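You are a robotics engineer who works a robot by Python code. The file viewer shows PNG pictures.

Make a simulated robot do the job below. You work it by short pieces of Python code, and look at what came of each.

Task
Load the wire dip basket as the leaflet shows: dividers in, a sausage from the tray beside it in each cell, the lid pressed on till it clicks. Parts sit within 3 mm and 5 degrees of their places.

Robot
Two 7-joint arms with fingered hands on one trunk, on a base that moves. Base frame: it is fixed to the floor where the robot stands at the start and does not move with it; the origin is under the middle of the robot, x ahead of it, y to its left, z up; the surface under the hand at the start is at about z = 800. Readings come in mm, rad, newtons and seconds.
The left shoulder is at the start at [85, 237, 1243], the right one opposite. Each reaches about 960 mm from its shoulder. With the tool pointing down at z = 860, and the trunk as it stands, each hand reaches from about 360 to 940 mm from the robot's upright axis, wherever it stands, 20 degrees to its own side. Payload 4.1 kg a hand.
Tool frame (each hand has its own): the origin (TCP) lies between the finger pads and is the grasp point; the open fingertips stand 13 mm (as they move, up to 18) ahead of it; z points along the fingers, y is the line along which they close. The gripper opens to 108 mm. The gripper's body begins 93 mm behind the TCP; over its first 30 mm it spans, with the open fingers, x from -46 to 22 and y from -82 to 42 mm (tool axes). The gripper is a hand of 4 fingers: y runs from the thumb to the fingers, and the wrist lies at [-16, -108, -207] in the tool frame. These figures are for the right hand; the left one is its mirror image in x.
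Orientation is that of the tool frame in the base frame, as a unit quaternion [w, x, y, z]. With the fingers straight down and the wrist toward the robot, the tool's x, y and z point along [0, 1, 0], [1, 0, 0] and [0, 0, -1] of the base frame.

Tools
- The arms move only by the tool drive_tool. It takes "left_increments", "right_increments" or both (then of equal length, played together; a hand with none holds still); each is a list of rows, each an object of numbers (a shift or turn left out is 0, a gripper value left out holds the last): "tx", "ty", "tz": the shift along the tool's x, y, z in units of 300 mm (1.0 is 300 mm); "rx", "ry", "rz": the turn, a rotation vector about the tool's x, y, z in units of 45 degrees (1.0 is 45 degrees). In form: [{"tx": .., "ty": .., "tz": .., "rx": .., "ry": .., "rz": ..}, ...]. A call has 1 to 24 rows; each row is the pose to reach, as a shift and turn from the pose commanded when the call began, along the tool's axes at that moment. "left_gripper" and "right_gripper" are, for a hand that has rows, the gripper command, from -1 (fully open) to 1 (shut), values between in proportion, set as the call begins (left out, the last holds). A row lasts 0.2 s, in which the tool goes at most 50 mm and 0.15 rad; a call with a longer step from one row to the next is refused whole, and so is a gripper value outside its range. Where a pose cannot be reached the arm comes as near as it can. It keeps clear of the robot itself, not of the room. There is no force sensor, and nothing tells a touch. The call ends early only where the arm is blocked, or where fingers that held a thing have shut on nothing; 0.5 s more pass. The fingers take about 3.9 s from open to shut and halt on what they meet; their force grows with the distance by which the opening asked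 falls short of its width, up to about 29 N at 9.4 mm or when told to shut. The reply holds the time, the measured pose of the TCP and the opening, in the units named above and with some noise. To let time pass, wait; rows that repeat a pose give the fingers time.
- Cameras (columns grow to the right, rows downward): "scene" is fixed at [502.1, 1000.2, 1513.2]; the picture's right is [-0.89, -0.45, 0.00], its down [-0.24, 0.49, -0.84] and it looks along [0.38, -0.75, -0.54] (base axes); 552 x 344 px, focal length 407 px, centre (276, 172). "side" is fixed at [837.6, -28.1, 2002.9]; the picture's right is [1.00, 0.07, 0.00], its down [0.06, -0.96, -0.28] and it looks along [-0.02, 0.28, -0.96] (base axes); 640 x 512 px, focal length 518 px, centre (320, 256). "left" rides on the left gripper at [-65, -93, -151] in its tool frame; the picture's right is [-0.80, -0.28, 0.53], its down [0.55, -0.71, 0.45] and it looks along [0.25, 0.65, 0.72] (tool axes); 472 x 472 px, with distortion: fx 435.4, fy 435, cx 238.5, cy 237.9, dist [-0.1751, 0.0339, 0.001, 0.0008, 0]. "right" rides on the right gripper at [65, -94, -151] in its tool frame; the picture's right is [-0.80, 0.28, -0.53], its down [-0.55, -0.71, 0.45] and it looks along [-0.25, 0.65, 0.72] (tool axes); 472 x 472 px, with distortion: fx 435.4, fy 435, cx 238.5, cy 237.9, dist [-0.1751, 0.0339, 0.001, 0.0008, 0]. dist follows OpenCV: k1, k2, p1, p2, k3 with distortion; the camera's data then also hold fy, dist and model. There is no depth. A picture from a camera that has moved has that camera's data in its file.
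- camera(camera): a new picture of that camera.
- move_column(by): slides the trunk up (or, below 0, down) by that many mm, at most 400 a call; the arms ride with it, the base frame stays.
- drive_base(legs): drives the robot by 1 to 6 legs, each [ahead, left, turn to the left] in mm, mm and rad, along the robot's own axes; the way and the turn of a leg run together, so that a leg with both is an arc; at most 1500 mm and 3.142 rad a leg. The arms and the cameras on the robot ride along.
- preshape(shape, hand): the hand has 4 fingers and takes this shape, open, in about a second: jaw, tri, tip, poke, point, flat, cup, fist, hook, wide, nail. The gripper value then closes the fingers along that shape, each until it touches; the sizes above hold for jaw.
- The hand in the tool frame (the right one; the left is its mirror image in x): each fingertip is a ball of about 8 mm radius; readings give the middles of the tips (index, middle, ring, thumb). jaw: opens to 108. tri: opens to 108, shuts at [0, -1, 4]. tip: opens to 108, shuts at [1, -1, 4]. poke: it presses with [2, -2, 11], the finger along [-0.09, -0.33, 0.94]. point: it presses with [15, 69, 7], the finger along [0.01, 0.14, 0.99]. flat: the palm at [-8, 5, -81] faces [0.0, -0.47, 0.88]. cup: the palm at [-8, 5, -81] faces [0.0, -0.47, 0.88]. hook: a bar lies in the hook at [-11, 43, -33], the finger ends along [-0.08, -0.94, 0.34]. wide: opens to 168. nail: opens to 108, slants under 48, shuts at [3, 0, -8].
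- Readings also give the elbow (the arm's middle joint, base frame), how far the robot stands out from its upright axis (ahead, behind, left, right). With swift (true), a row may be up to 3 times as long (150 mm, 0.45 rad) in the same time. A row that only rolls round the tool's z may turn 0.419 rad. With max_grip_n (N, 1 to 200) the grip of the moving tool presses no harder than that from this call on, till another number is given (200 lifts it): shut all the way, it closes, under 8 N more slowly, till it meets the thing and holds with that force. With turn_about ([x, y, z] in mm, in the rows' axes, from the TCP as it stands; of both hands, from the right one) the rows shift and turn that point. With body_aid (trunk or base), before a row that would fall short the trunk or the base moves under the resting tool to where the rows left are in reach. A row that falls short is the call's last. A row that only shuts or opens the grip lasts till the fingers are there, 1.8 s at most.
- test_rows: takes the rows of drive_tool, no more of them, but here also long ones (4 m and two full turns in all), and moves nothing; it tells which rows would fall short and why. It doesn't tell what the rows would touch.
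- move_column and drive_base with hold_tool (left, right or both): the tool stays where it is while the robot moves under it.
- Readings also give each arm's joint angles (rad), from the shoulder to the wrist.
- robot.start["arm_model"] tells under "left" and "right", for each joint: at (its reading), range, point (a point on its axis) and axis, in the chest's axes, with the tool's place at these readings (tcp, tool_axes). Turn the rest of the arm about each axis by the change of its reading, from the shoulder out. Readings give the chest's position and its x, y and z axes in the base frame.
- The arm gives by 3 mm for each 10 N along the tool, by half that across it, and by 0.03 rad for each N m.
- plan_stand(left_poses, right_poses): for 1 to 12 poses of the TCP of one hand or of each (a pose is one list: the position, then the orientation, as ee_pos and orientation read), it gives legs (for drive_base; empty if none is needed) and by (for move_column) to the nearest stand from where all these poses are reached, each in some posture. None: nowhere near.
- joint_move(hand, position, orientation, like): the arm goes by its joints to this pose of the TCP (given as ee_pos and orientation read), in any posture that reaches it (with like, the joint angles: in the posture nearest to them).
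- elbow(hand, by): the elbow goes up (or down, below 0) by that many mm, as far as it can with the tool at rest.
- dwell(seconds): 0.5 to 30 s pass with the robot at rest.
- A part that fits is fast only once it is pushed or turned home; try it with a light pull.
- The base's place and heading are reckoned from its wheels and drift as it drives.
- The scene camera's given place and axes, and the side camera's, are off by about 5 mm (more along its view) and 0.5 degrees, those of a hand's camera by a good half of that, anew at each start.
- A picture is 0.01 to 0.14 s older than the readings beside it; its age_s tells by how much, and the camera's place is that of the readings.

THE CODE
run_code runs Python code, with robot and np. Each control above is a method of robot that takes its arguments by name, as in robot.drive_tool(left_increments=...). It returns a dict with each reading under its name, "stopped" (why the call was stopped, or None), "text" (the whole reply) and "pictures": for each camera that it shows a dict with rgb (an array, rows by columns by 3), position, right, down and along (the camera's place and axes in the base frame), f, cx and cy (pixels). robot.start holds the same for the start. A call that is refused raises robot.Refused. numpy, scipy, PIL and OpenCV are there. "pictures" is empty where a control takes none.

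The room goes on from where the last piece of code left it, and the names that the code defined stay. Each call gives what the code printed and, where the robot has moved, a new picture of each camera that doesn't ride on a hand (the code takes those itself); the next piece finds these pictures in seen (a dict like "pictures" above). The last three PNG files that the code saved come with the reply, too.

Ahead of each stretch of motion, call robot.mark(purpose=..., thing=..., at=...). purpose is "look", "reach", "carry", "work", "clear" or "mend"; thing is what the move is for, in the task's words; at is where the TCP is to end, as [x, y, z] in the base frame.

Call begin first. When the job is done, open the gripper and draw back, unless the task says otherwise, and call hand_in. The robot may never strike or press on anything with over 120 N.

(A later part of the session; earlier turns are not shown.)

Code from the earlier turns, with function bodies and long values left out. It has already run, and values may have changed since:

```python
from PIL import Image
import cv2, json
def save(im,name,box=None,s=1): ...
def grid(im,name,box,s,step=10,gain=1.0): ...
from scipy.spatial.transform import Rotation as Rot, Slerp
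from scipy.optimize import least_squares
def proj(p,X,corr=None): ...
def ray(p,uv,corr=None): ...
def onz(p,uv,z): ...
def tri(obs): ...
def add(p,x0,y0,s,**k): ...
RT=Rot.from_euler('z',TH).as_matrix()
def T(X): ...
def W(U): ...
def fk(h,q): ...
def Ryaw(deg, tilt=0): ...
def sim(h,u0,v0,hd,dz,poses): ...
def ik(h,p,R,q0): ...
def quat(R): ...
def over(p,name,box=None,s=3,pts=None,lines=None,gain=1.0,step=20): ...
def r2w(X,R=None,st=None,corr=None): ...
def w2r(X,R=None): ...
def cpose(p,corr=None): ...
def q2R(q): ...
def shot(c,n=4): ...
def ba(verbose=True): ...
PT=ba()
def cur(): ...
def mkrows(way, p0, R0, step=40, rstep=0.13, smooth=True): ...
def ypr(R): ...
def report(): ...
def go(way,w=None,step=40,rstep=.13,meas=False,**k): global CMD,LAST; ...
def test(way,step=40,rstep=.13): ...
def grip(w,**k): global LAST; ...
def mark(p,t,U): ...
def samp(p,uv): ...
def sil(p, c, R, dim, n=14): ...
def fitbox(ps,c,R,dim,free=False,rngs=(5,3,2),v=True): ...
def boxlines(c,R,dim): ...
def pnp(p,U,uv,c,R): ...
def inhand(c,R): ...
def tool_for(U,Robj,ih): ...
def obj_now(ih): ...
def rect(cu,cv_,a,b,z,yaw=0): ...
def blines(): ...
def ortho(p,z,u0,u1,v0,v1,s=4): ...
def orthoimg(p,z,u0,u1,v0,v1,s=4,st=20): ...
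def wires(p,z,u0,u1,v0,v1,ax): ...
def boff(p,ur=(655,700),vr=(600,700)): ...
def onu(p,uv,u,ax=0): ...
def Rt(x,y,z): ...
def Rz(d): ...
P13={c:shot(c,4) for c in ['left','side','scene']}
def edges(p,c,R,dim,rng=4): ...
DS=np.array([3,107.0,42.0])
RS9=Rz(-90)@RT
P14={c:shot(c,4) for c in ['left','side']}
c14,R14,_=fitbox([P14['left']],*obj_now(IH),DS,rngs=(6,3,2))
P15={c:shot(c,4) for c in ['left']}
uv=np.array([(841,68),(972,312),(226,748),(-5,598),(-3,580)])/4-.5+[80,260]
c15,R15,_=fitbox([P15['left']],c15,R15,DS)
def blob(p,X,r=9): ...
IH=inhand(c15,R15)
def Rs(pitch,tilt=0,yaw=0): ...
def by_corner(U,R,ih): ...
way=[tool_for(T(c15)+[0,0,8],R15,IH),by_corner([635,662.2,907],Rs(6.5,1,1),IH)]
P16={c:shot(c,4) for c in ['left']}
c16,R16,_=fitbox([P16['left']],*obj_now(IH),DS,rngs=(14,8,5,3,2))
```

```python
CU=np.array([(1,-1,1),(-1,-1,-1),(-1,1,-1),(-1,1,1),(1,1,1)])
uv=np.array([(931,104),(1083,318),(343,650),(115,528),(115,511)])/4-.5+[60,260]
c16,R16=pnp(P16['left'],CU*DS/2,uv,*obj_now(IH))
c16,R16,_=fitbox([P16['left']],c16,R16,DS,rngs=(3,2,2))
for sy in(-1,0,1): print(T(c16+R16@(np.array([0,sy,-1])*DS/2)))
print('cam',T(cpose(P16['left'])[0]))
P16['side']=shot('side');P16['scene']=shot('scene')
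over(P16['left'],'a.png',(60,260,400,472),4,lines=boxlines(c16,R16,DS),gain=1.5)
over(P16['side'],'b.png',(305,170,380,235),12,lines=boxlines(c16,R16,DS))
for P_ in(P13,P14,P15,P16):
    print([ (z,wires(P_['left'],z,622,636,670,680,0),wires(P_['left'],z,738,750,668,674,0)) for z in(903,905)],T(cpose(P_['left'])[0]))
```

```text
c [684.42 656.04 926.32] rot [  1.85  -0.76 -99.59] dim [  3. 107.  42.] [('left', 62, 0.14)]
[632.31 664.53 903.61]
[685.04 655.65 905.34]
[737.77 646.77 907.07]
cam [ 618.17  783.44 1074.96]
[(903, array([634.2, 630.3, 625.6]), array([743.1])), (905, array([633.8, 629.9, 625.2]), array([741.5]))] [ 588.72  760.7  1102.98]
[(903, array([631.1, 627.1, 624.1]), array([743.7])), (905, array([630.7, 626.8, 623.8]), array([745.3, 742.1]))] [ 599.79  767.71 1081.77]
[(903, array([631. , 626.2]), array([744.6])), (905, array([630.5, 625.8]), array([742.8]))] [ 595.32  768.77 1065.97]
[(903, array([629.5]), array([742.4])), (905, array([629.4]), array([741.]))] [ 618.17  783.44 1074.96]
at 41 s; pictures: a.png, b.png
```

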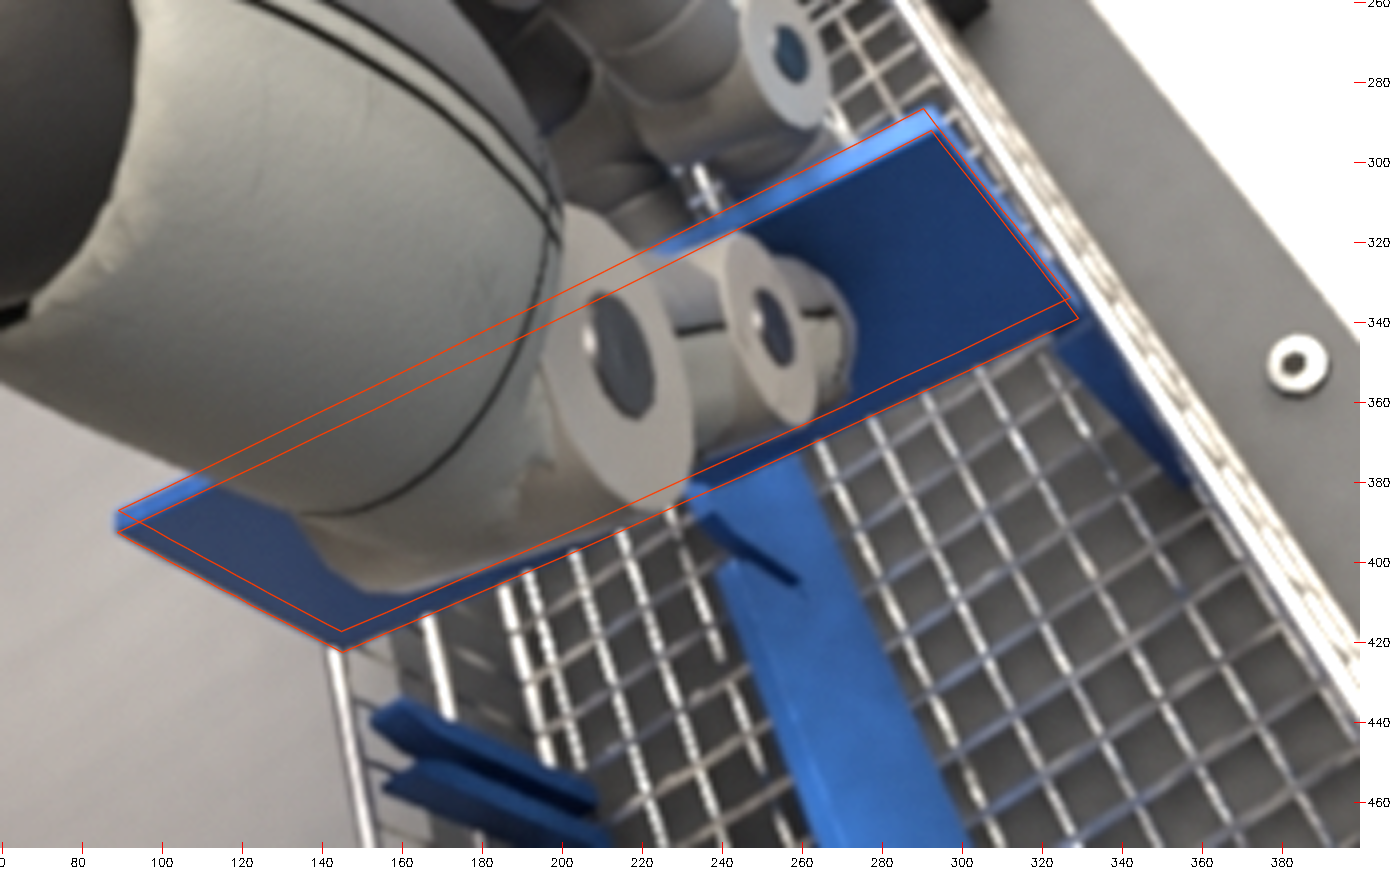

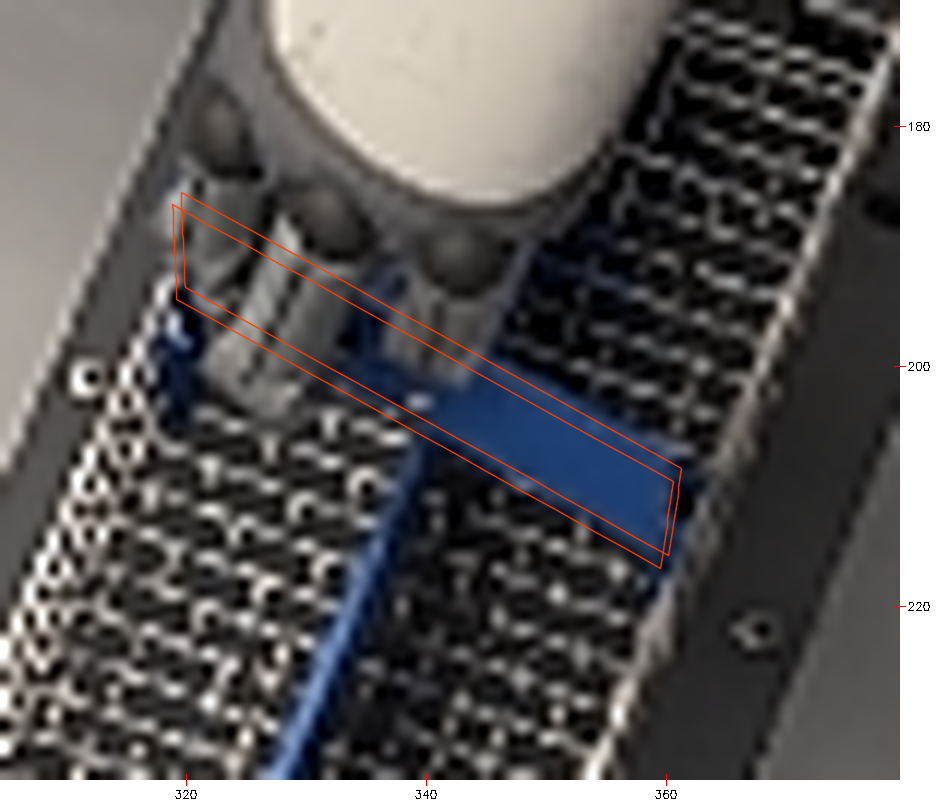

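```python
grid(P16['left'],'a.png',(270,275,350,360),12,10,1.3)
grid(P16['left'],'b.png',(80,370,180,465),11,10,1.5)
grid(P16['side'],'c.png',(312,180,372,225),18,10,1.4)
```

```text
at 41 s; pictures: a.png, b.png, c.png
```

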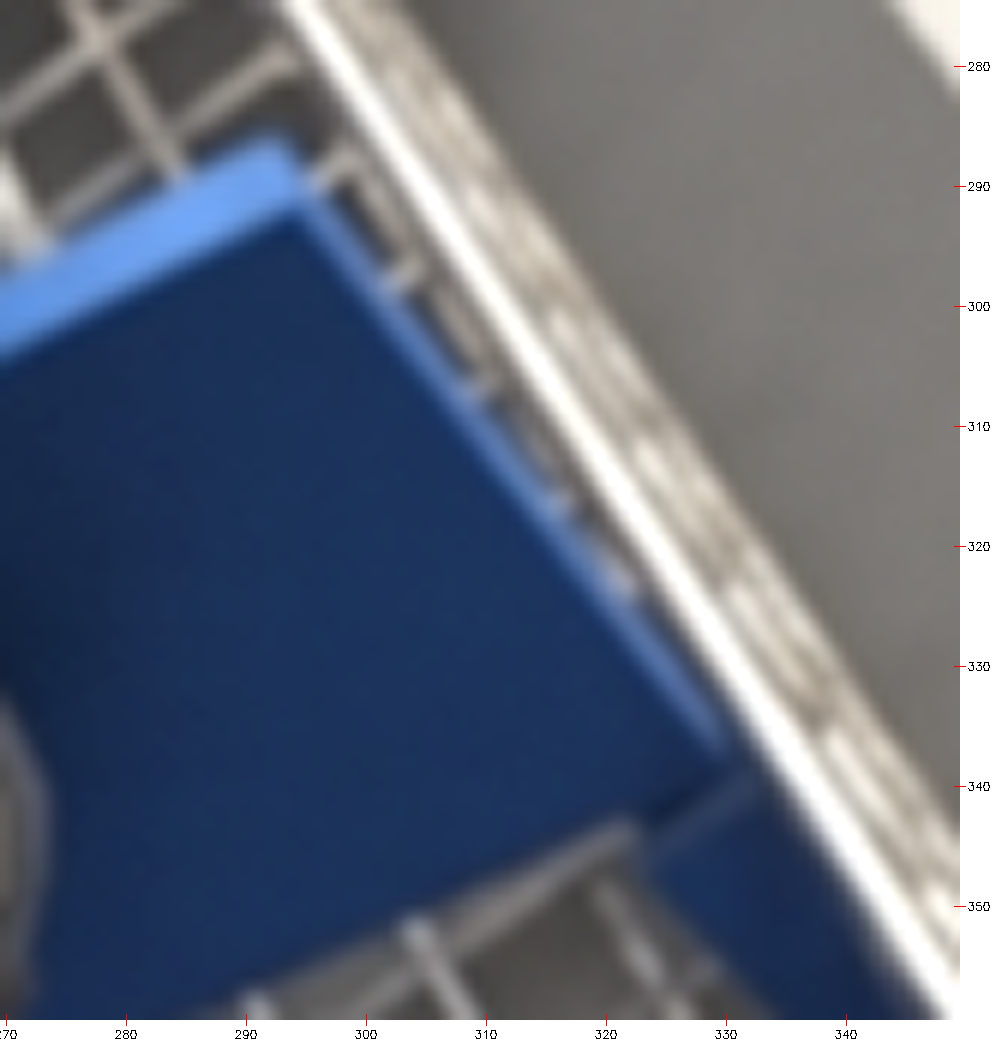

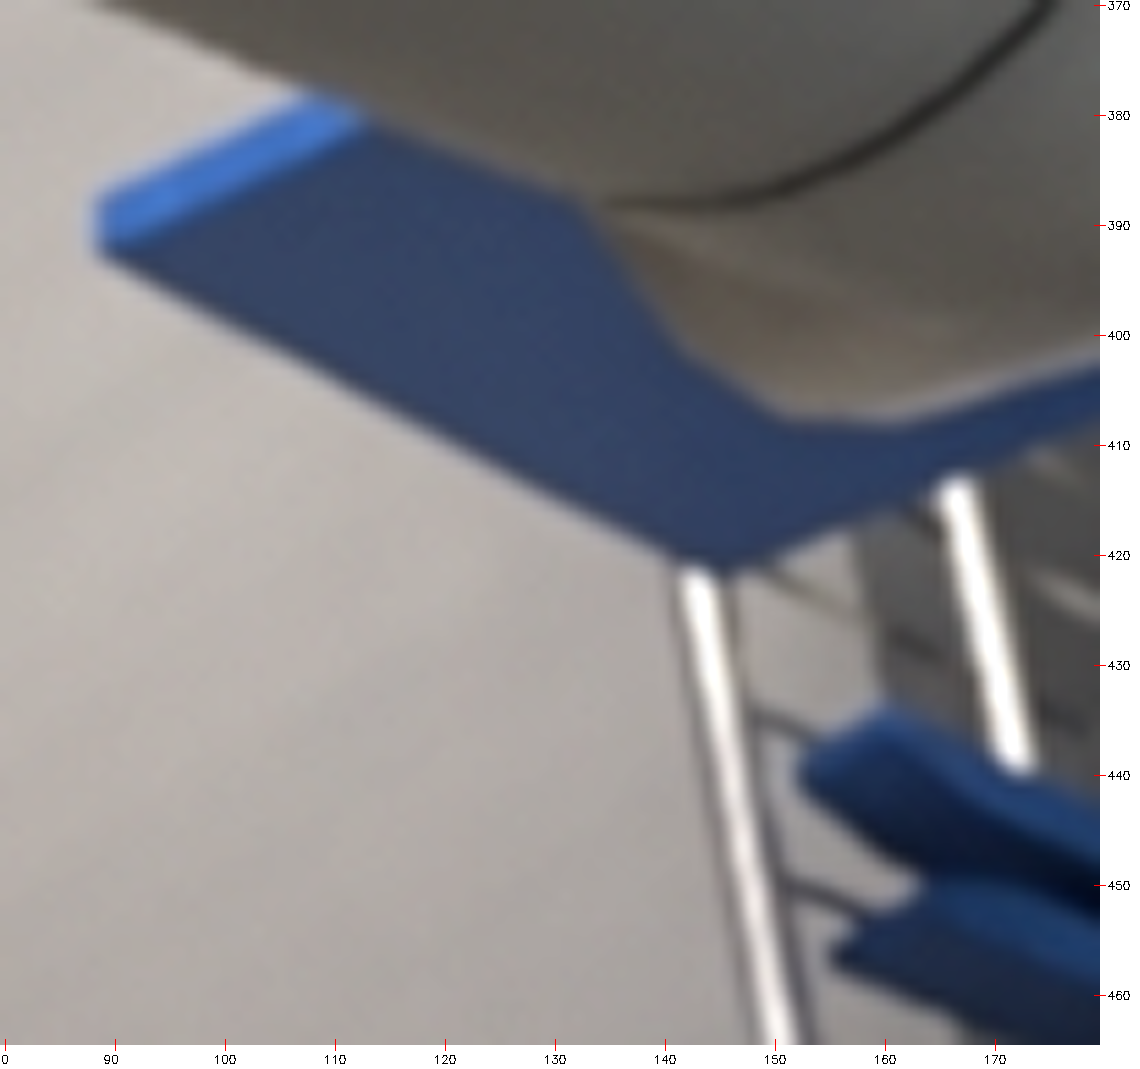

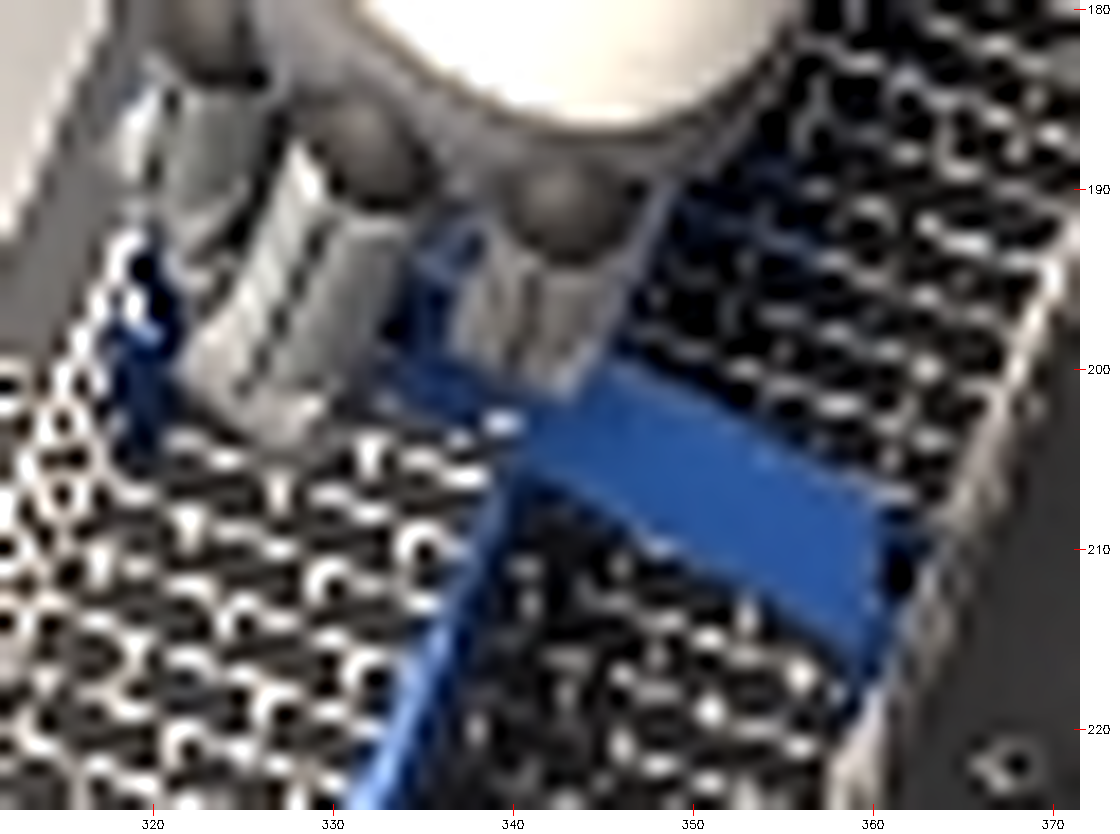

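```python
def fitpts(p,U,uv,c,R,dim,wt=3):
    U=np.array(U,float)
    for it in range(3):
        c,R=(pnp(p,U*dim/2,uv,c,R) if it==0 else (c,R))
        u,a,n=[np.array(z) for z in zip(*edges(p,c,R,dim,2))]
        def res(x):
            R1=R@Rot.from_rotvec(x[3:6]/100).as_matrix()
            return np.r_[((proj(p,c+x[:3]+(u*dim/2)@R1.T)-a)*n).sum(1),wt*(proj(p,c+x[:3]+(U*dim/2)@R1.T)-uv).ravel()]
        s=least_squares(res,np.zeros(6),loss='soft_l1',f_scale=1); c=c+s.x[:3]; R=R@Rot.from_rotvec(s.x[3:6]/100).as_matrix()
    print('c',T(c),'rot',np.degrees(Rot.from_matrix(RT.T@R).as_euler('xyz')),'cost %.1f'%s.cost,s.fun[-2*len(U):]/wt)
    print('   bottom',[T(c+R@(np.array([0,sy,-1])*dim/2)) for sy in(-1,0,1)])
    return c,R
U6=[(1,-1,1),(-1,-1,1),(-1,-1,-1),(1,1,1),(-1,1,1),(-1,1,-1)]
uv=np.r_[np.array([(277,130),(298,203),(725,762)])/12-.5+[270,275],np.array([(92,197),(94,256),(722,580)])/11-.5+[80,370]]
for d in([3,107,42],[3,106,42],[3,106,41.3],[3,105,41.3]):
    c_,R_=fitpts(P16['left'],U6,uv,c16,R16,np.array(d,float))
    print('   side far top / bottom',proj(P16['side'],c_+R_@(np.array([-1,1,1])*d/2)),proj(P16['side'],c_+R_@(np.array([1,1,-1])*d/2)))
print(np.array([(885,497),(862,662)])/18-.5+[312,180])
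```

```text
c [683.63 656.92 927.36] rot [  2.12  -1.19 -99.42] cost 19.9 [-0.36  0.48 -0.08 -0.11  0.4   0.2   0.66 -0.22  0.18  0.04 -0.44  0.27]
   bottom [array([631.58, 665.07, 904.4 ]), array([684.33, 656.36, 906.38]), array([737.08, 647.66, 908.36])]
   side far top / bottom [361.2  207.68] [359.46 216.19]
c [683.06 657.87 928.44] rot [  2.29  -1.49 -99.29] cost 18.6 [-0.28  0.39  0.05 -0.15  0.33  0.2   0.55 -0.25  0.1   0.07 -0.24  0.24]
   bottom [array([631.53, 665.69, 905.34]), array([683.81, 657.19, 907.46]), array([736.08, 648.7 , 909.58])]
   side far top / bottom [360.99 206.79] [359.25 215.44]
c [682.89 658.39 929.1 ] rot [  1.94  -1.   -99.55] cost 20.6 [-0.32  0.42 -0.04 -0.11  0.64  0.13  0.74 -0.26  0.23  0.06 -0.53  0.26]
   bottom [array([631.28, 666.68, 906.66]), array([683.52, 657.92, 908.46]), array([735.76, 649.16, 910.26])]
   side far top / bottom [360.96 206.76] [359.22 215.11]
c [682.42 659.21 930.03] rot [  2.17  -1.29 -99.39] cost 19.6 [-0.34  0.41 -0.01 -0.07  0.38  0.2   0.66 -0.28  0.18  0.08 -0.39  0.26]
   bottom [array([631.34, 667.13, 907.42]), array([683.11, 658.62, 909.4 ]), array([734.88, 650.11, 911.39])]
   side far top / bottom [360.75 205.93] [359.04 214.43]
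[[360.67 207.11]
 [359.39 216.28]]
at 41 s; pictures: none, as the robot has not moved
```

```python
DS=np.array([3,106.5,42.0])
c16,R16=fitpts(P16['left'],U6,uv,c16,R16,DS)
IH=inhand(c16,R16)
go([by_corner([632.2,661.7,905],Rs(3.0,0,0),IH)],step=3,rstep=.04)
def look():
    p=shot('left',4); c,R,_=fitbox([p],*obj_now(IH),DS,rngs=(5,3,2))
    print('   bottom',[T(c+R@(np.array([0,sy,-1])*DS/2)) for sy in(-1,0,1)])
    boff(p,(650,680),(675,700)); print('screw',blob(p,PT['bs1']),'rims',wires(p,904.5,622,636,672,680,0),wires(p,904.5,738,750,670,675,0))
    over(p,'a.png',(60,260,400,472),4,lines=boxlines(c,R,DS),gain=1.5)
    grid(p,'b.png',(270,270,360,365),11,10,1.3)
    grid(p,'c.png',(80,370,270,465),7,10,1.5)
    return p,c,R
p17,c17,R17=look()
```

```text
c [683.31 657.45 927.96] rot [  2.19  -1.35 -99.37] cost 19.3 [-0.27  0.4   0.03 -0.16  0.44  0.17  0.6  -0.24  0.13  0.06 -0.31  0.25]
   bottom [array([631.51, 665.44, 904.94]), array([684.02, 656.83, 906.98]), array([736.53, 648.21, 909.01])]
t 42.9 stopped None at [658.04 664.32 938.66] rot [ -2.79  -8.37 -88.18] cmd [660.48 663.22 939.58] w 0.1 
  q [0.632, 1.363, -0.66, 1.66, 2.217, -1.283, -1.279] tips [[-11.4, 4.9, 4.8], [9.7, 6.2, 4.1], [27.3, -3.5, -71.4], [-0.7, -8.0, 3.0]] chest z 1236.4
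c [683.76 665.58 928.78] rot [  1.93   0.28 -89.61] dim [  3.  106.5  42. ] [('left', 63, 0.16)]
   bottom [array([631.24, 665.33, 906.  ]), array([684.46, 665.69, 907.79]), array([737.68, 666.04, 909.58])]
grid offset [ 0.05  0.05  0.05 -0.05] [3.96 3.64]
screw [611.12 659.65 854.  ] rims [630.1 625.9] [742.3]
at 43 s; pictures: scene, side, a.png, b.png, c.png
```

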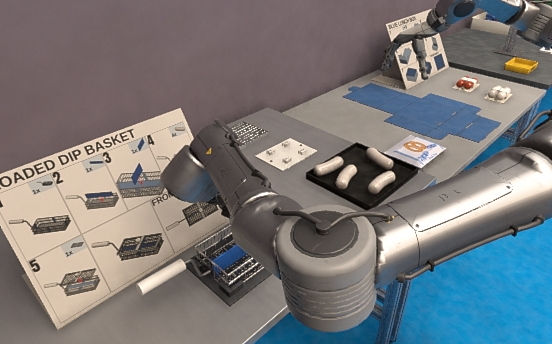

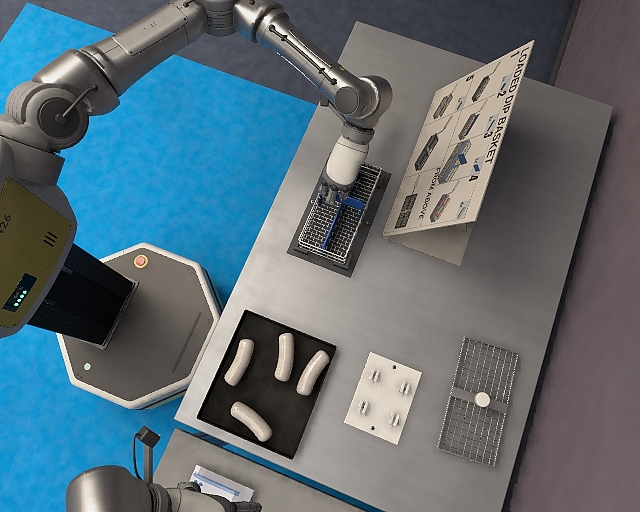

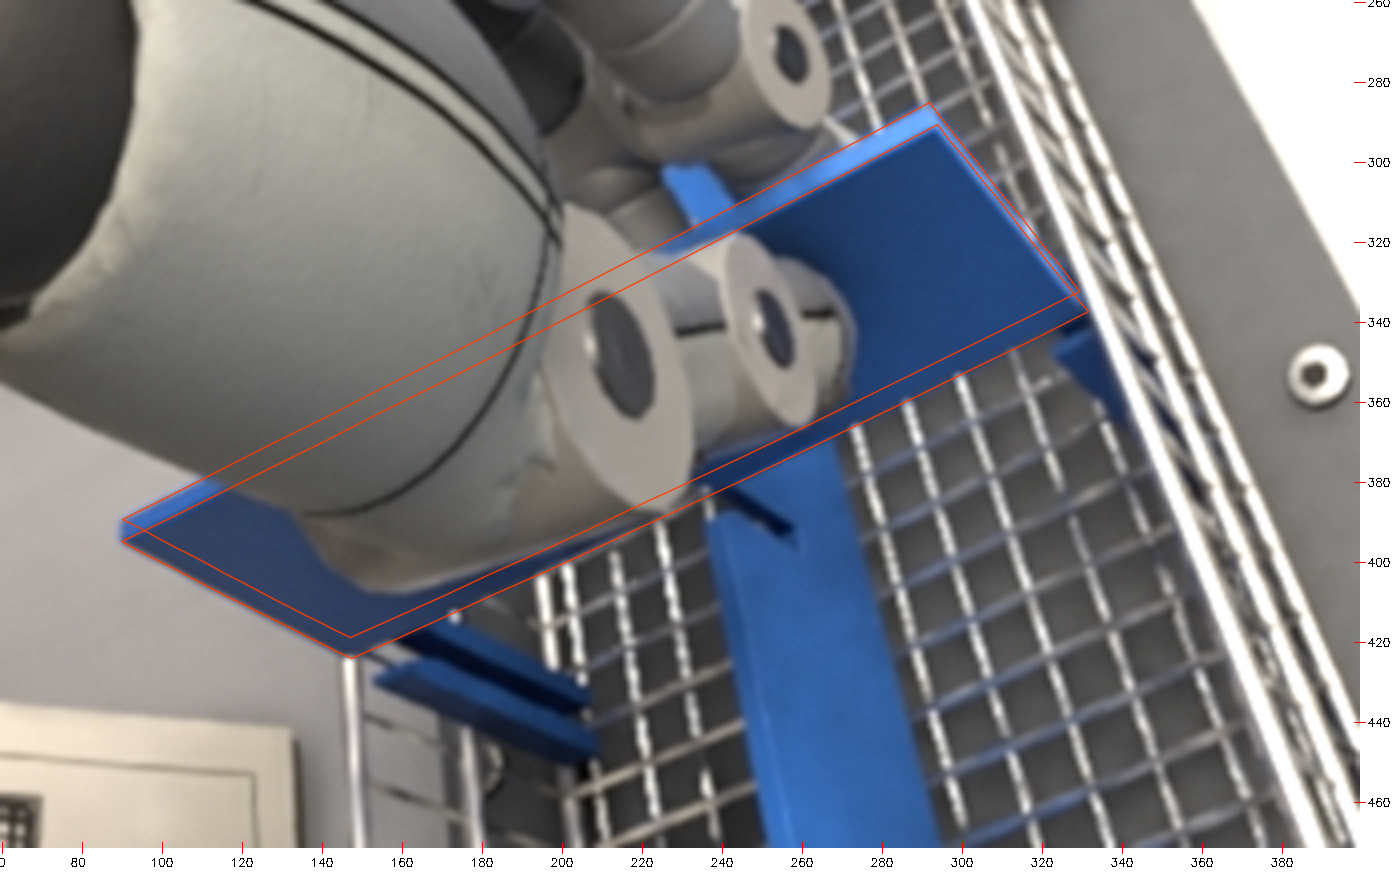

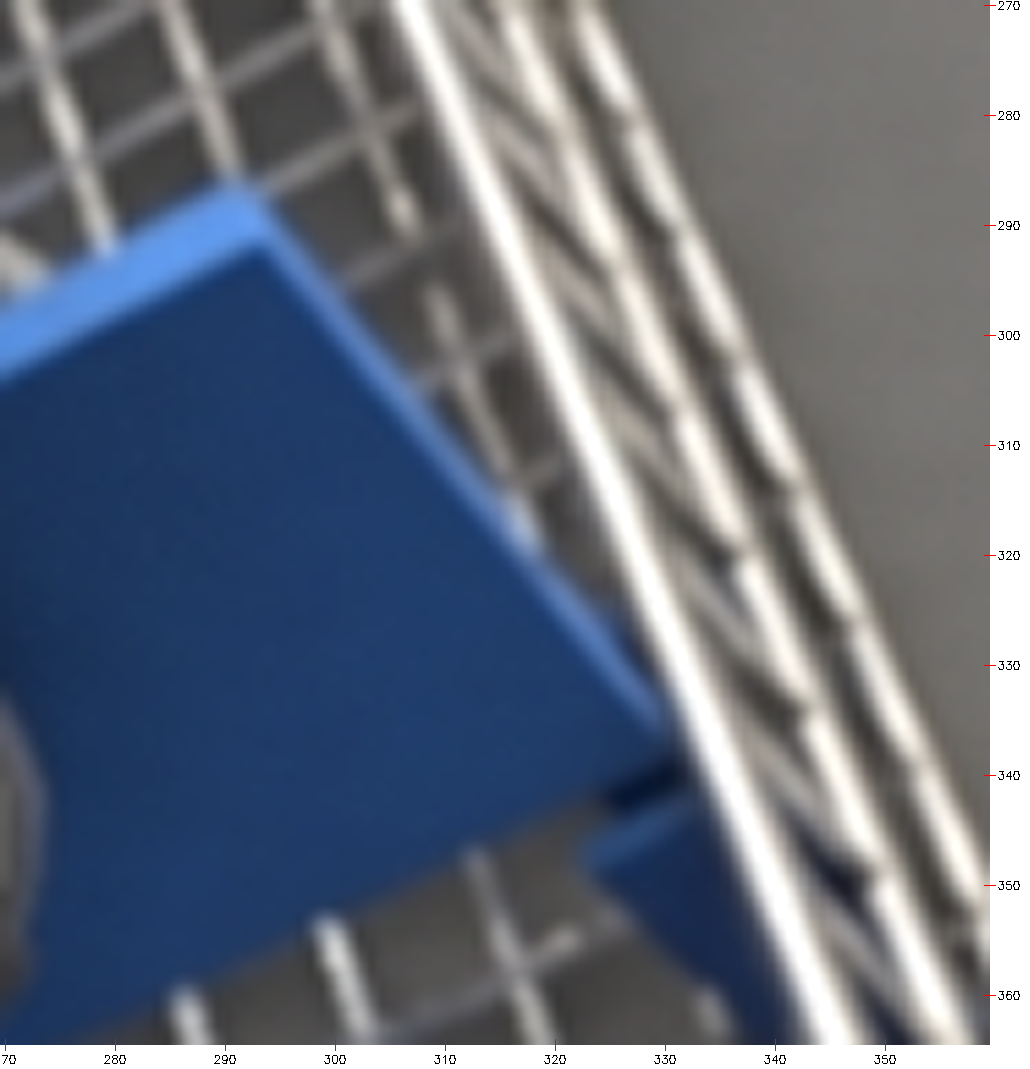

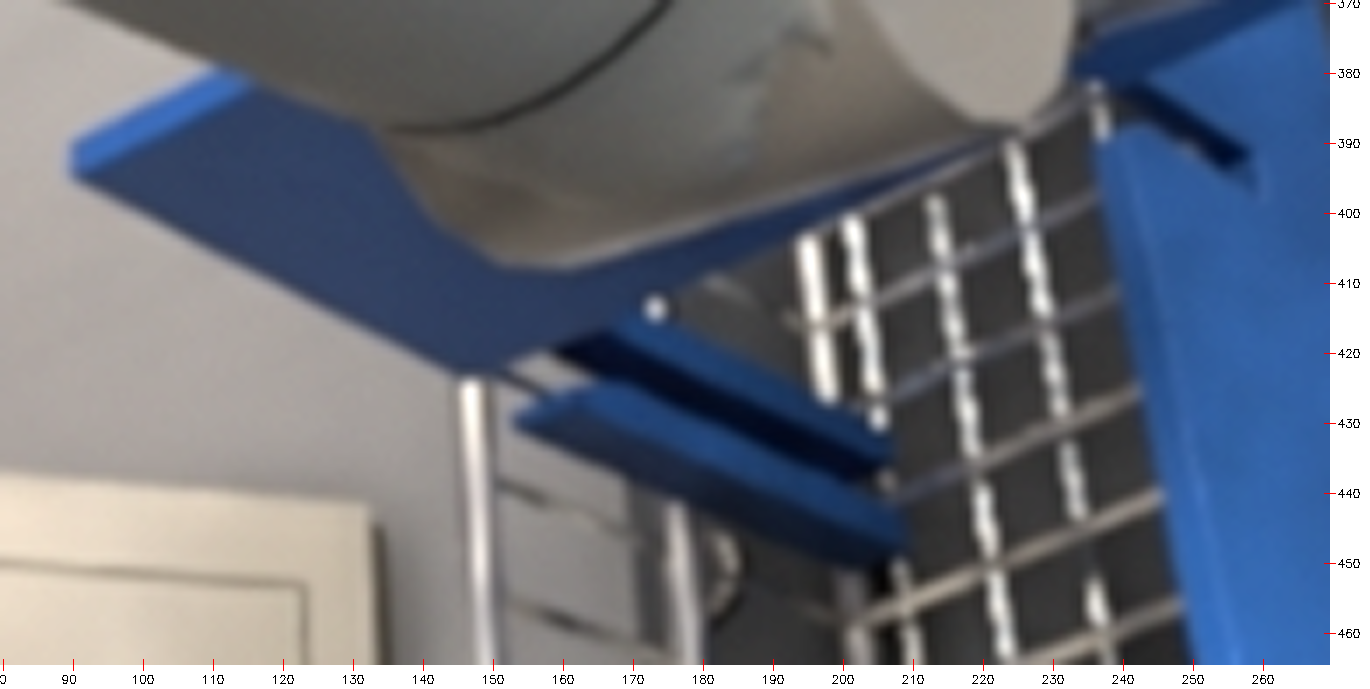

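```python
IH=inhand(c17,R17)
go([tool_for(T(c17)+[1.1,-2.6,-1.0],R17,IH)],step=2)
p18,c18,R18=look()
```

```text
t 43.8 stopped None at [658.78 660.67 938.45] rot [ -2.69  -8.35 -88.07] cmd [661.58 660.62 938.58] w 0.1 
  q [0.634, 1.36, -0.661, 1.665, 2.213, -1.278, -1.274] tips [[-11.2, 4.5, 4.2], [9.2, 5.5, 3.7], [27.3, -3.5, -71.4], [-0.7, -8.0, 3.0]] chest z 1236.4
c [682.2  671.7  938.86] rot [  1.37  -0.89 -89.79] dim [  3.  106.5  42. ] [('left', 21, 0.2)]
   bottom [array([629.47, 671.16, 916.59]), array([682.71, 671.38, 917.86]), array([735.94, 671.59, 919.14])]
grid offset [0.65 0.75 0.65 0.65] [2.08 2.26 2.14]
screw [611.75 658.43 854.  ] rims [630.8 626.6 623.4] [742.9]
at 44 s; pictures: scene, side, a.png, b.png, c.png
```

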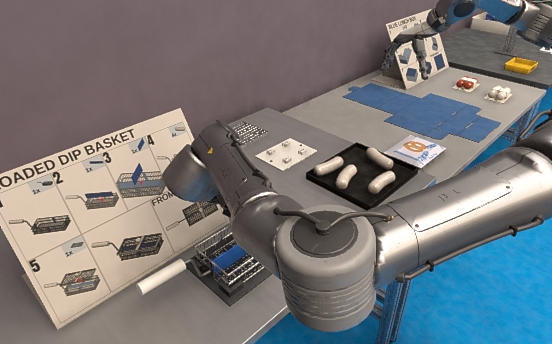

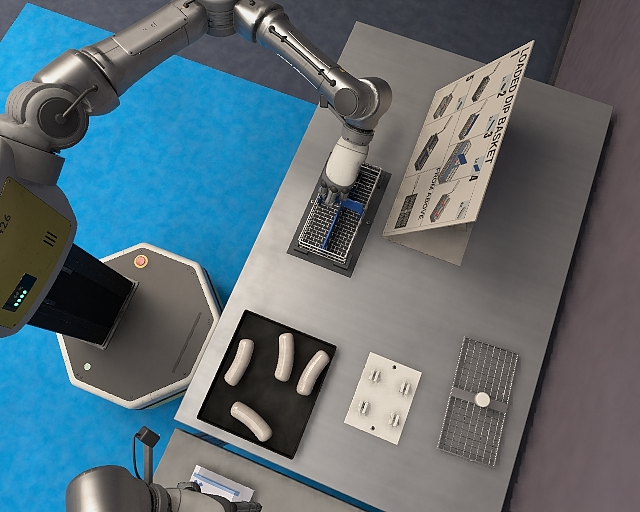

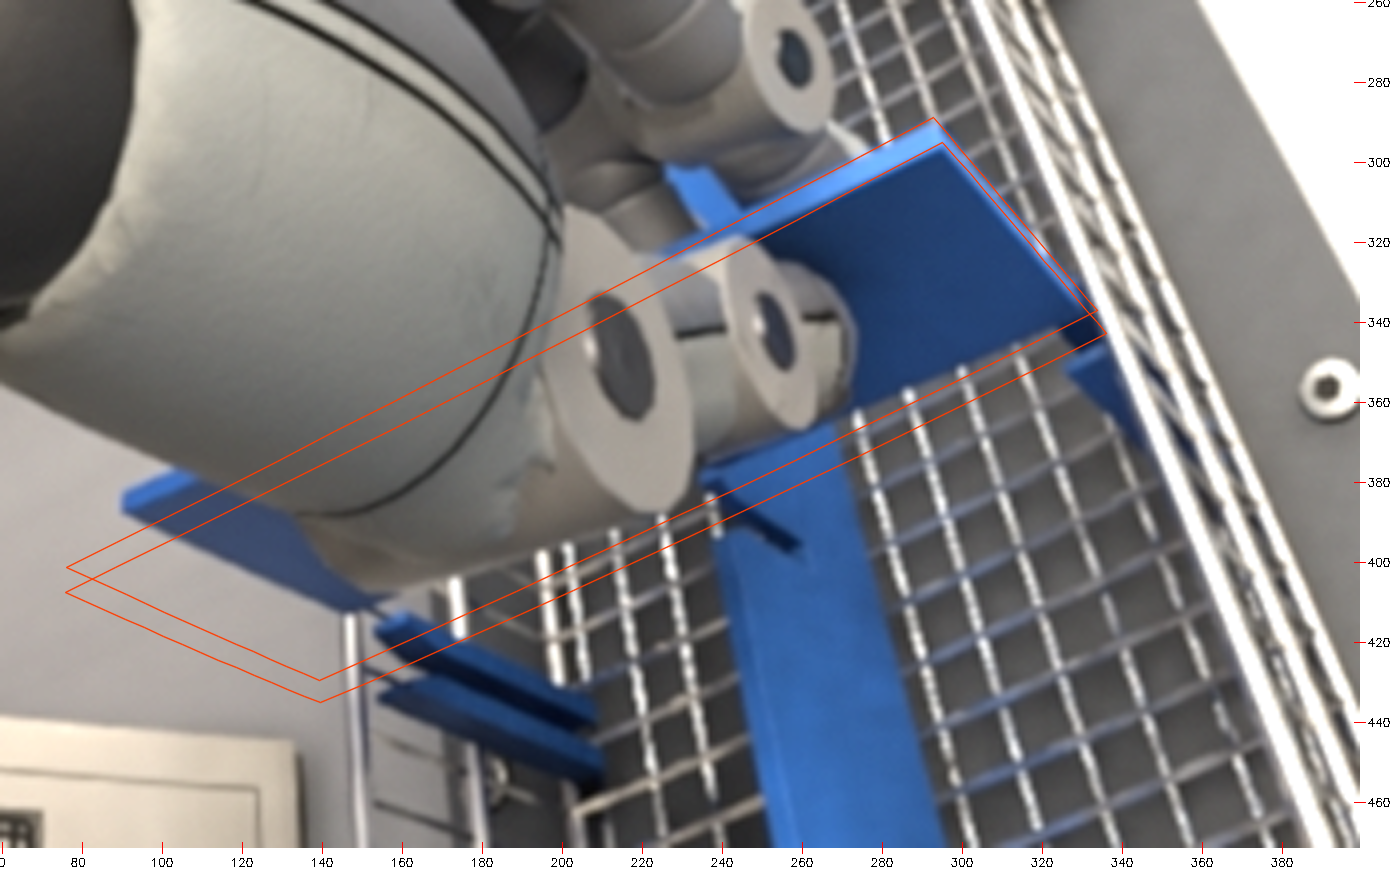

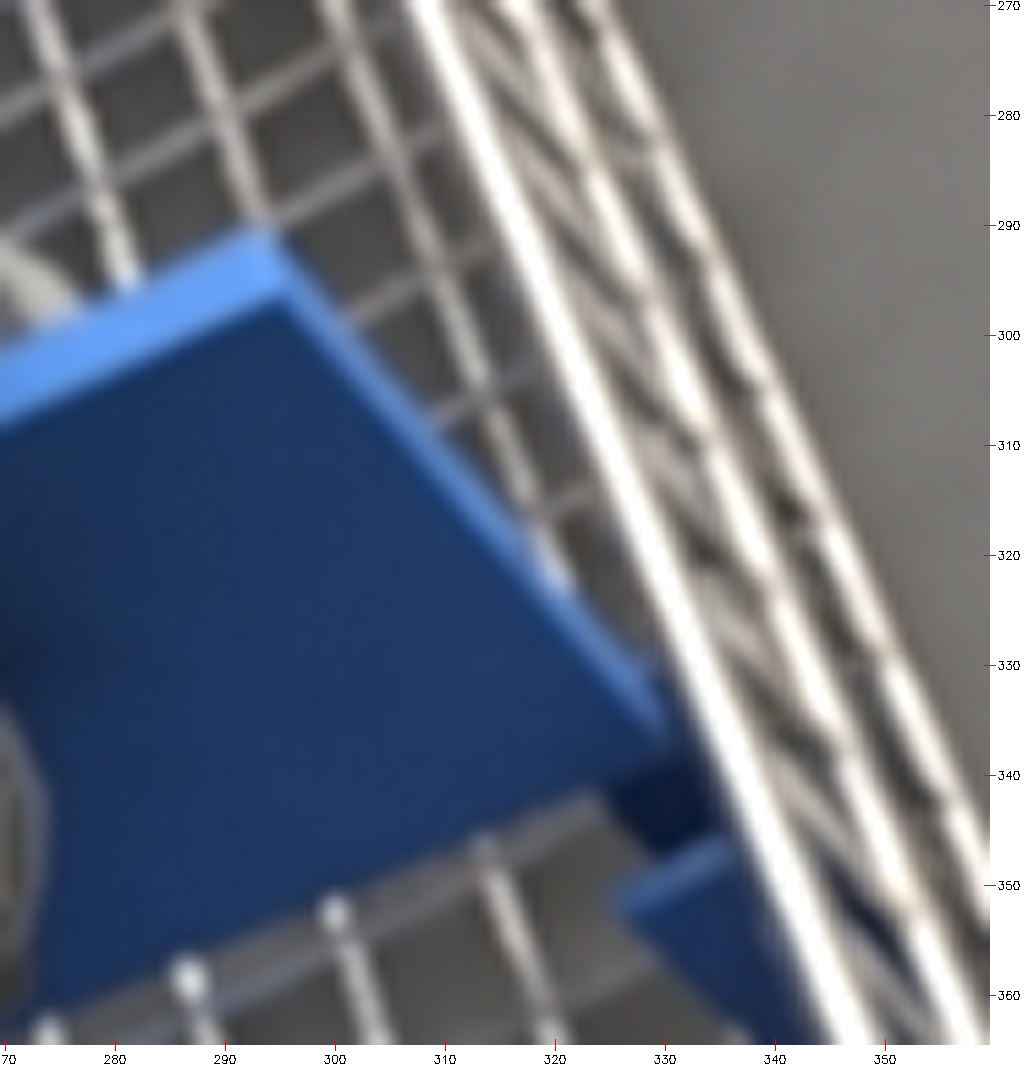

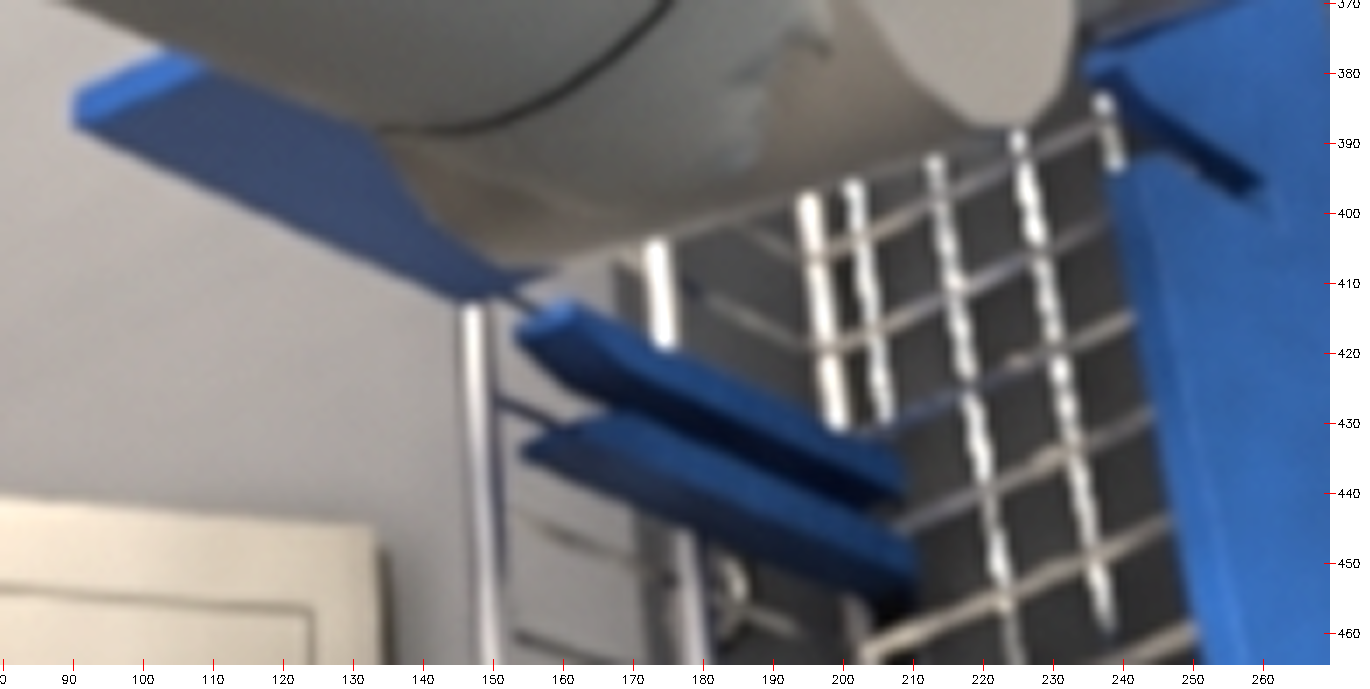

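```python
def manual(p,b,c_):
    uv=np.r_[np.array(b)/11-.5+[270,270],np.array(c_)/7-.5+[80,370]]
    return fitpts(p,U6,uv,*obj_now(IH),DS)
c18,R18=manual(p18,[(266,224),(283,293),(672,742)],[(73,93),(73,128),(470,307)])
print([T(onz(p18,np.array(a)/7-.5+[80,370],902)) for a in [(540,322),(548,442)]],T(onz(p18,np.array((675,872))/11-.5+[270,270],902)))
p=shot('left'); fitbox([p],c18,R18,DS,rngs=(3,2)); fitbox([p18],c18,R18,DS,rngs=(3,2));
```

```text
c [685.33 658.7  927.95] rot [  2.26  -3.14 -93.05] cost 9.7 [-0.22  0.04  0.15 -0.2   0.39  0.56  0.3  -0.5   0.05  0.3  -0.24 -0.1 ]
   bottom [array([632.96, 660.22, 904.9 ]), array([686.09, 657.51, 907.  ]), array([739.23, 654.79, 909.1 ])]
[array([738.08, 655.7 , 902.  ]), array([738.13, 665.71, 902.  ])] [635.62 665.28 902.  ]
c [685.34 658.46 927.43] rot [  2.29  -2.74 -92.93] dim [  3.  106.5  42. ] [('left', 51, 0.1)]
c [685.34 658.46 927.42] rot [  2.29  -2.73 -92.93] dim [  3.  106.5  42. ] [('left', 51, 0.09)]
at 44 s; pictures: none, as the robot has not moved
```

```python
IH=inhand(c18,R18)
go([by_corner([633.2,661.0,905.5],Rs(-0.5,0,0),IH)],step=2,rstep=.025)
p19,c19,R19=look()
```

```text
t 45.1 stopped None at [661.44 661.21 937.35] rot [ -5.45  -5.19 -84.64] cmd [663.35 661.08 937.82] w 0.1 
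  q [0.663, 1.358, -0.693, 1.677, 2.164, -1.269, -1.168] tips [[-4.4, 7.5, 4.8], [10.3, 4.2, 3.0], [27.3, -3.5, -71.4], [-0.8, -6.4, 2.4]] chest z 1236.4
c [686.52 670.87 927.91] rot [  1.39   3.3  -72.95] dim [  3.  106.5  42. ] [('left', 78, 0.2)]
   bottom [array([635.73, 656.64, 905.66]), array([686.65, 672.18, 906.95]), array([737.57, 687.72, 908.24])]
grid offset [0.45 0.35 0.35 0.35] [2.96 2.94]
screw [611.37 658.46 854.  ] rims [630.5 626.9] []
at 45 s; pictures: scene, side, a.png, b.png, c.png
```

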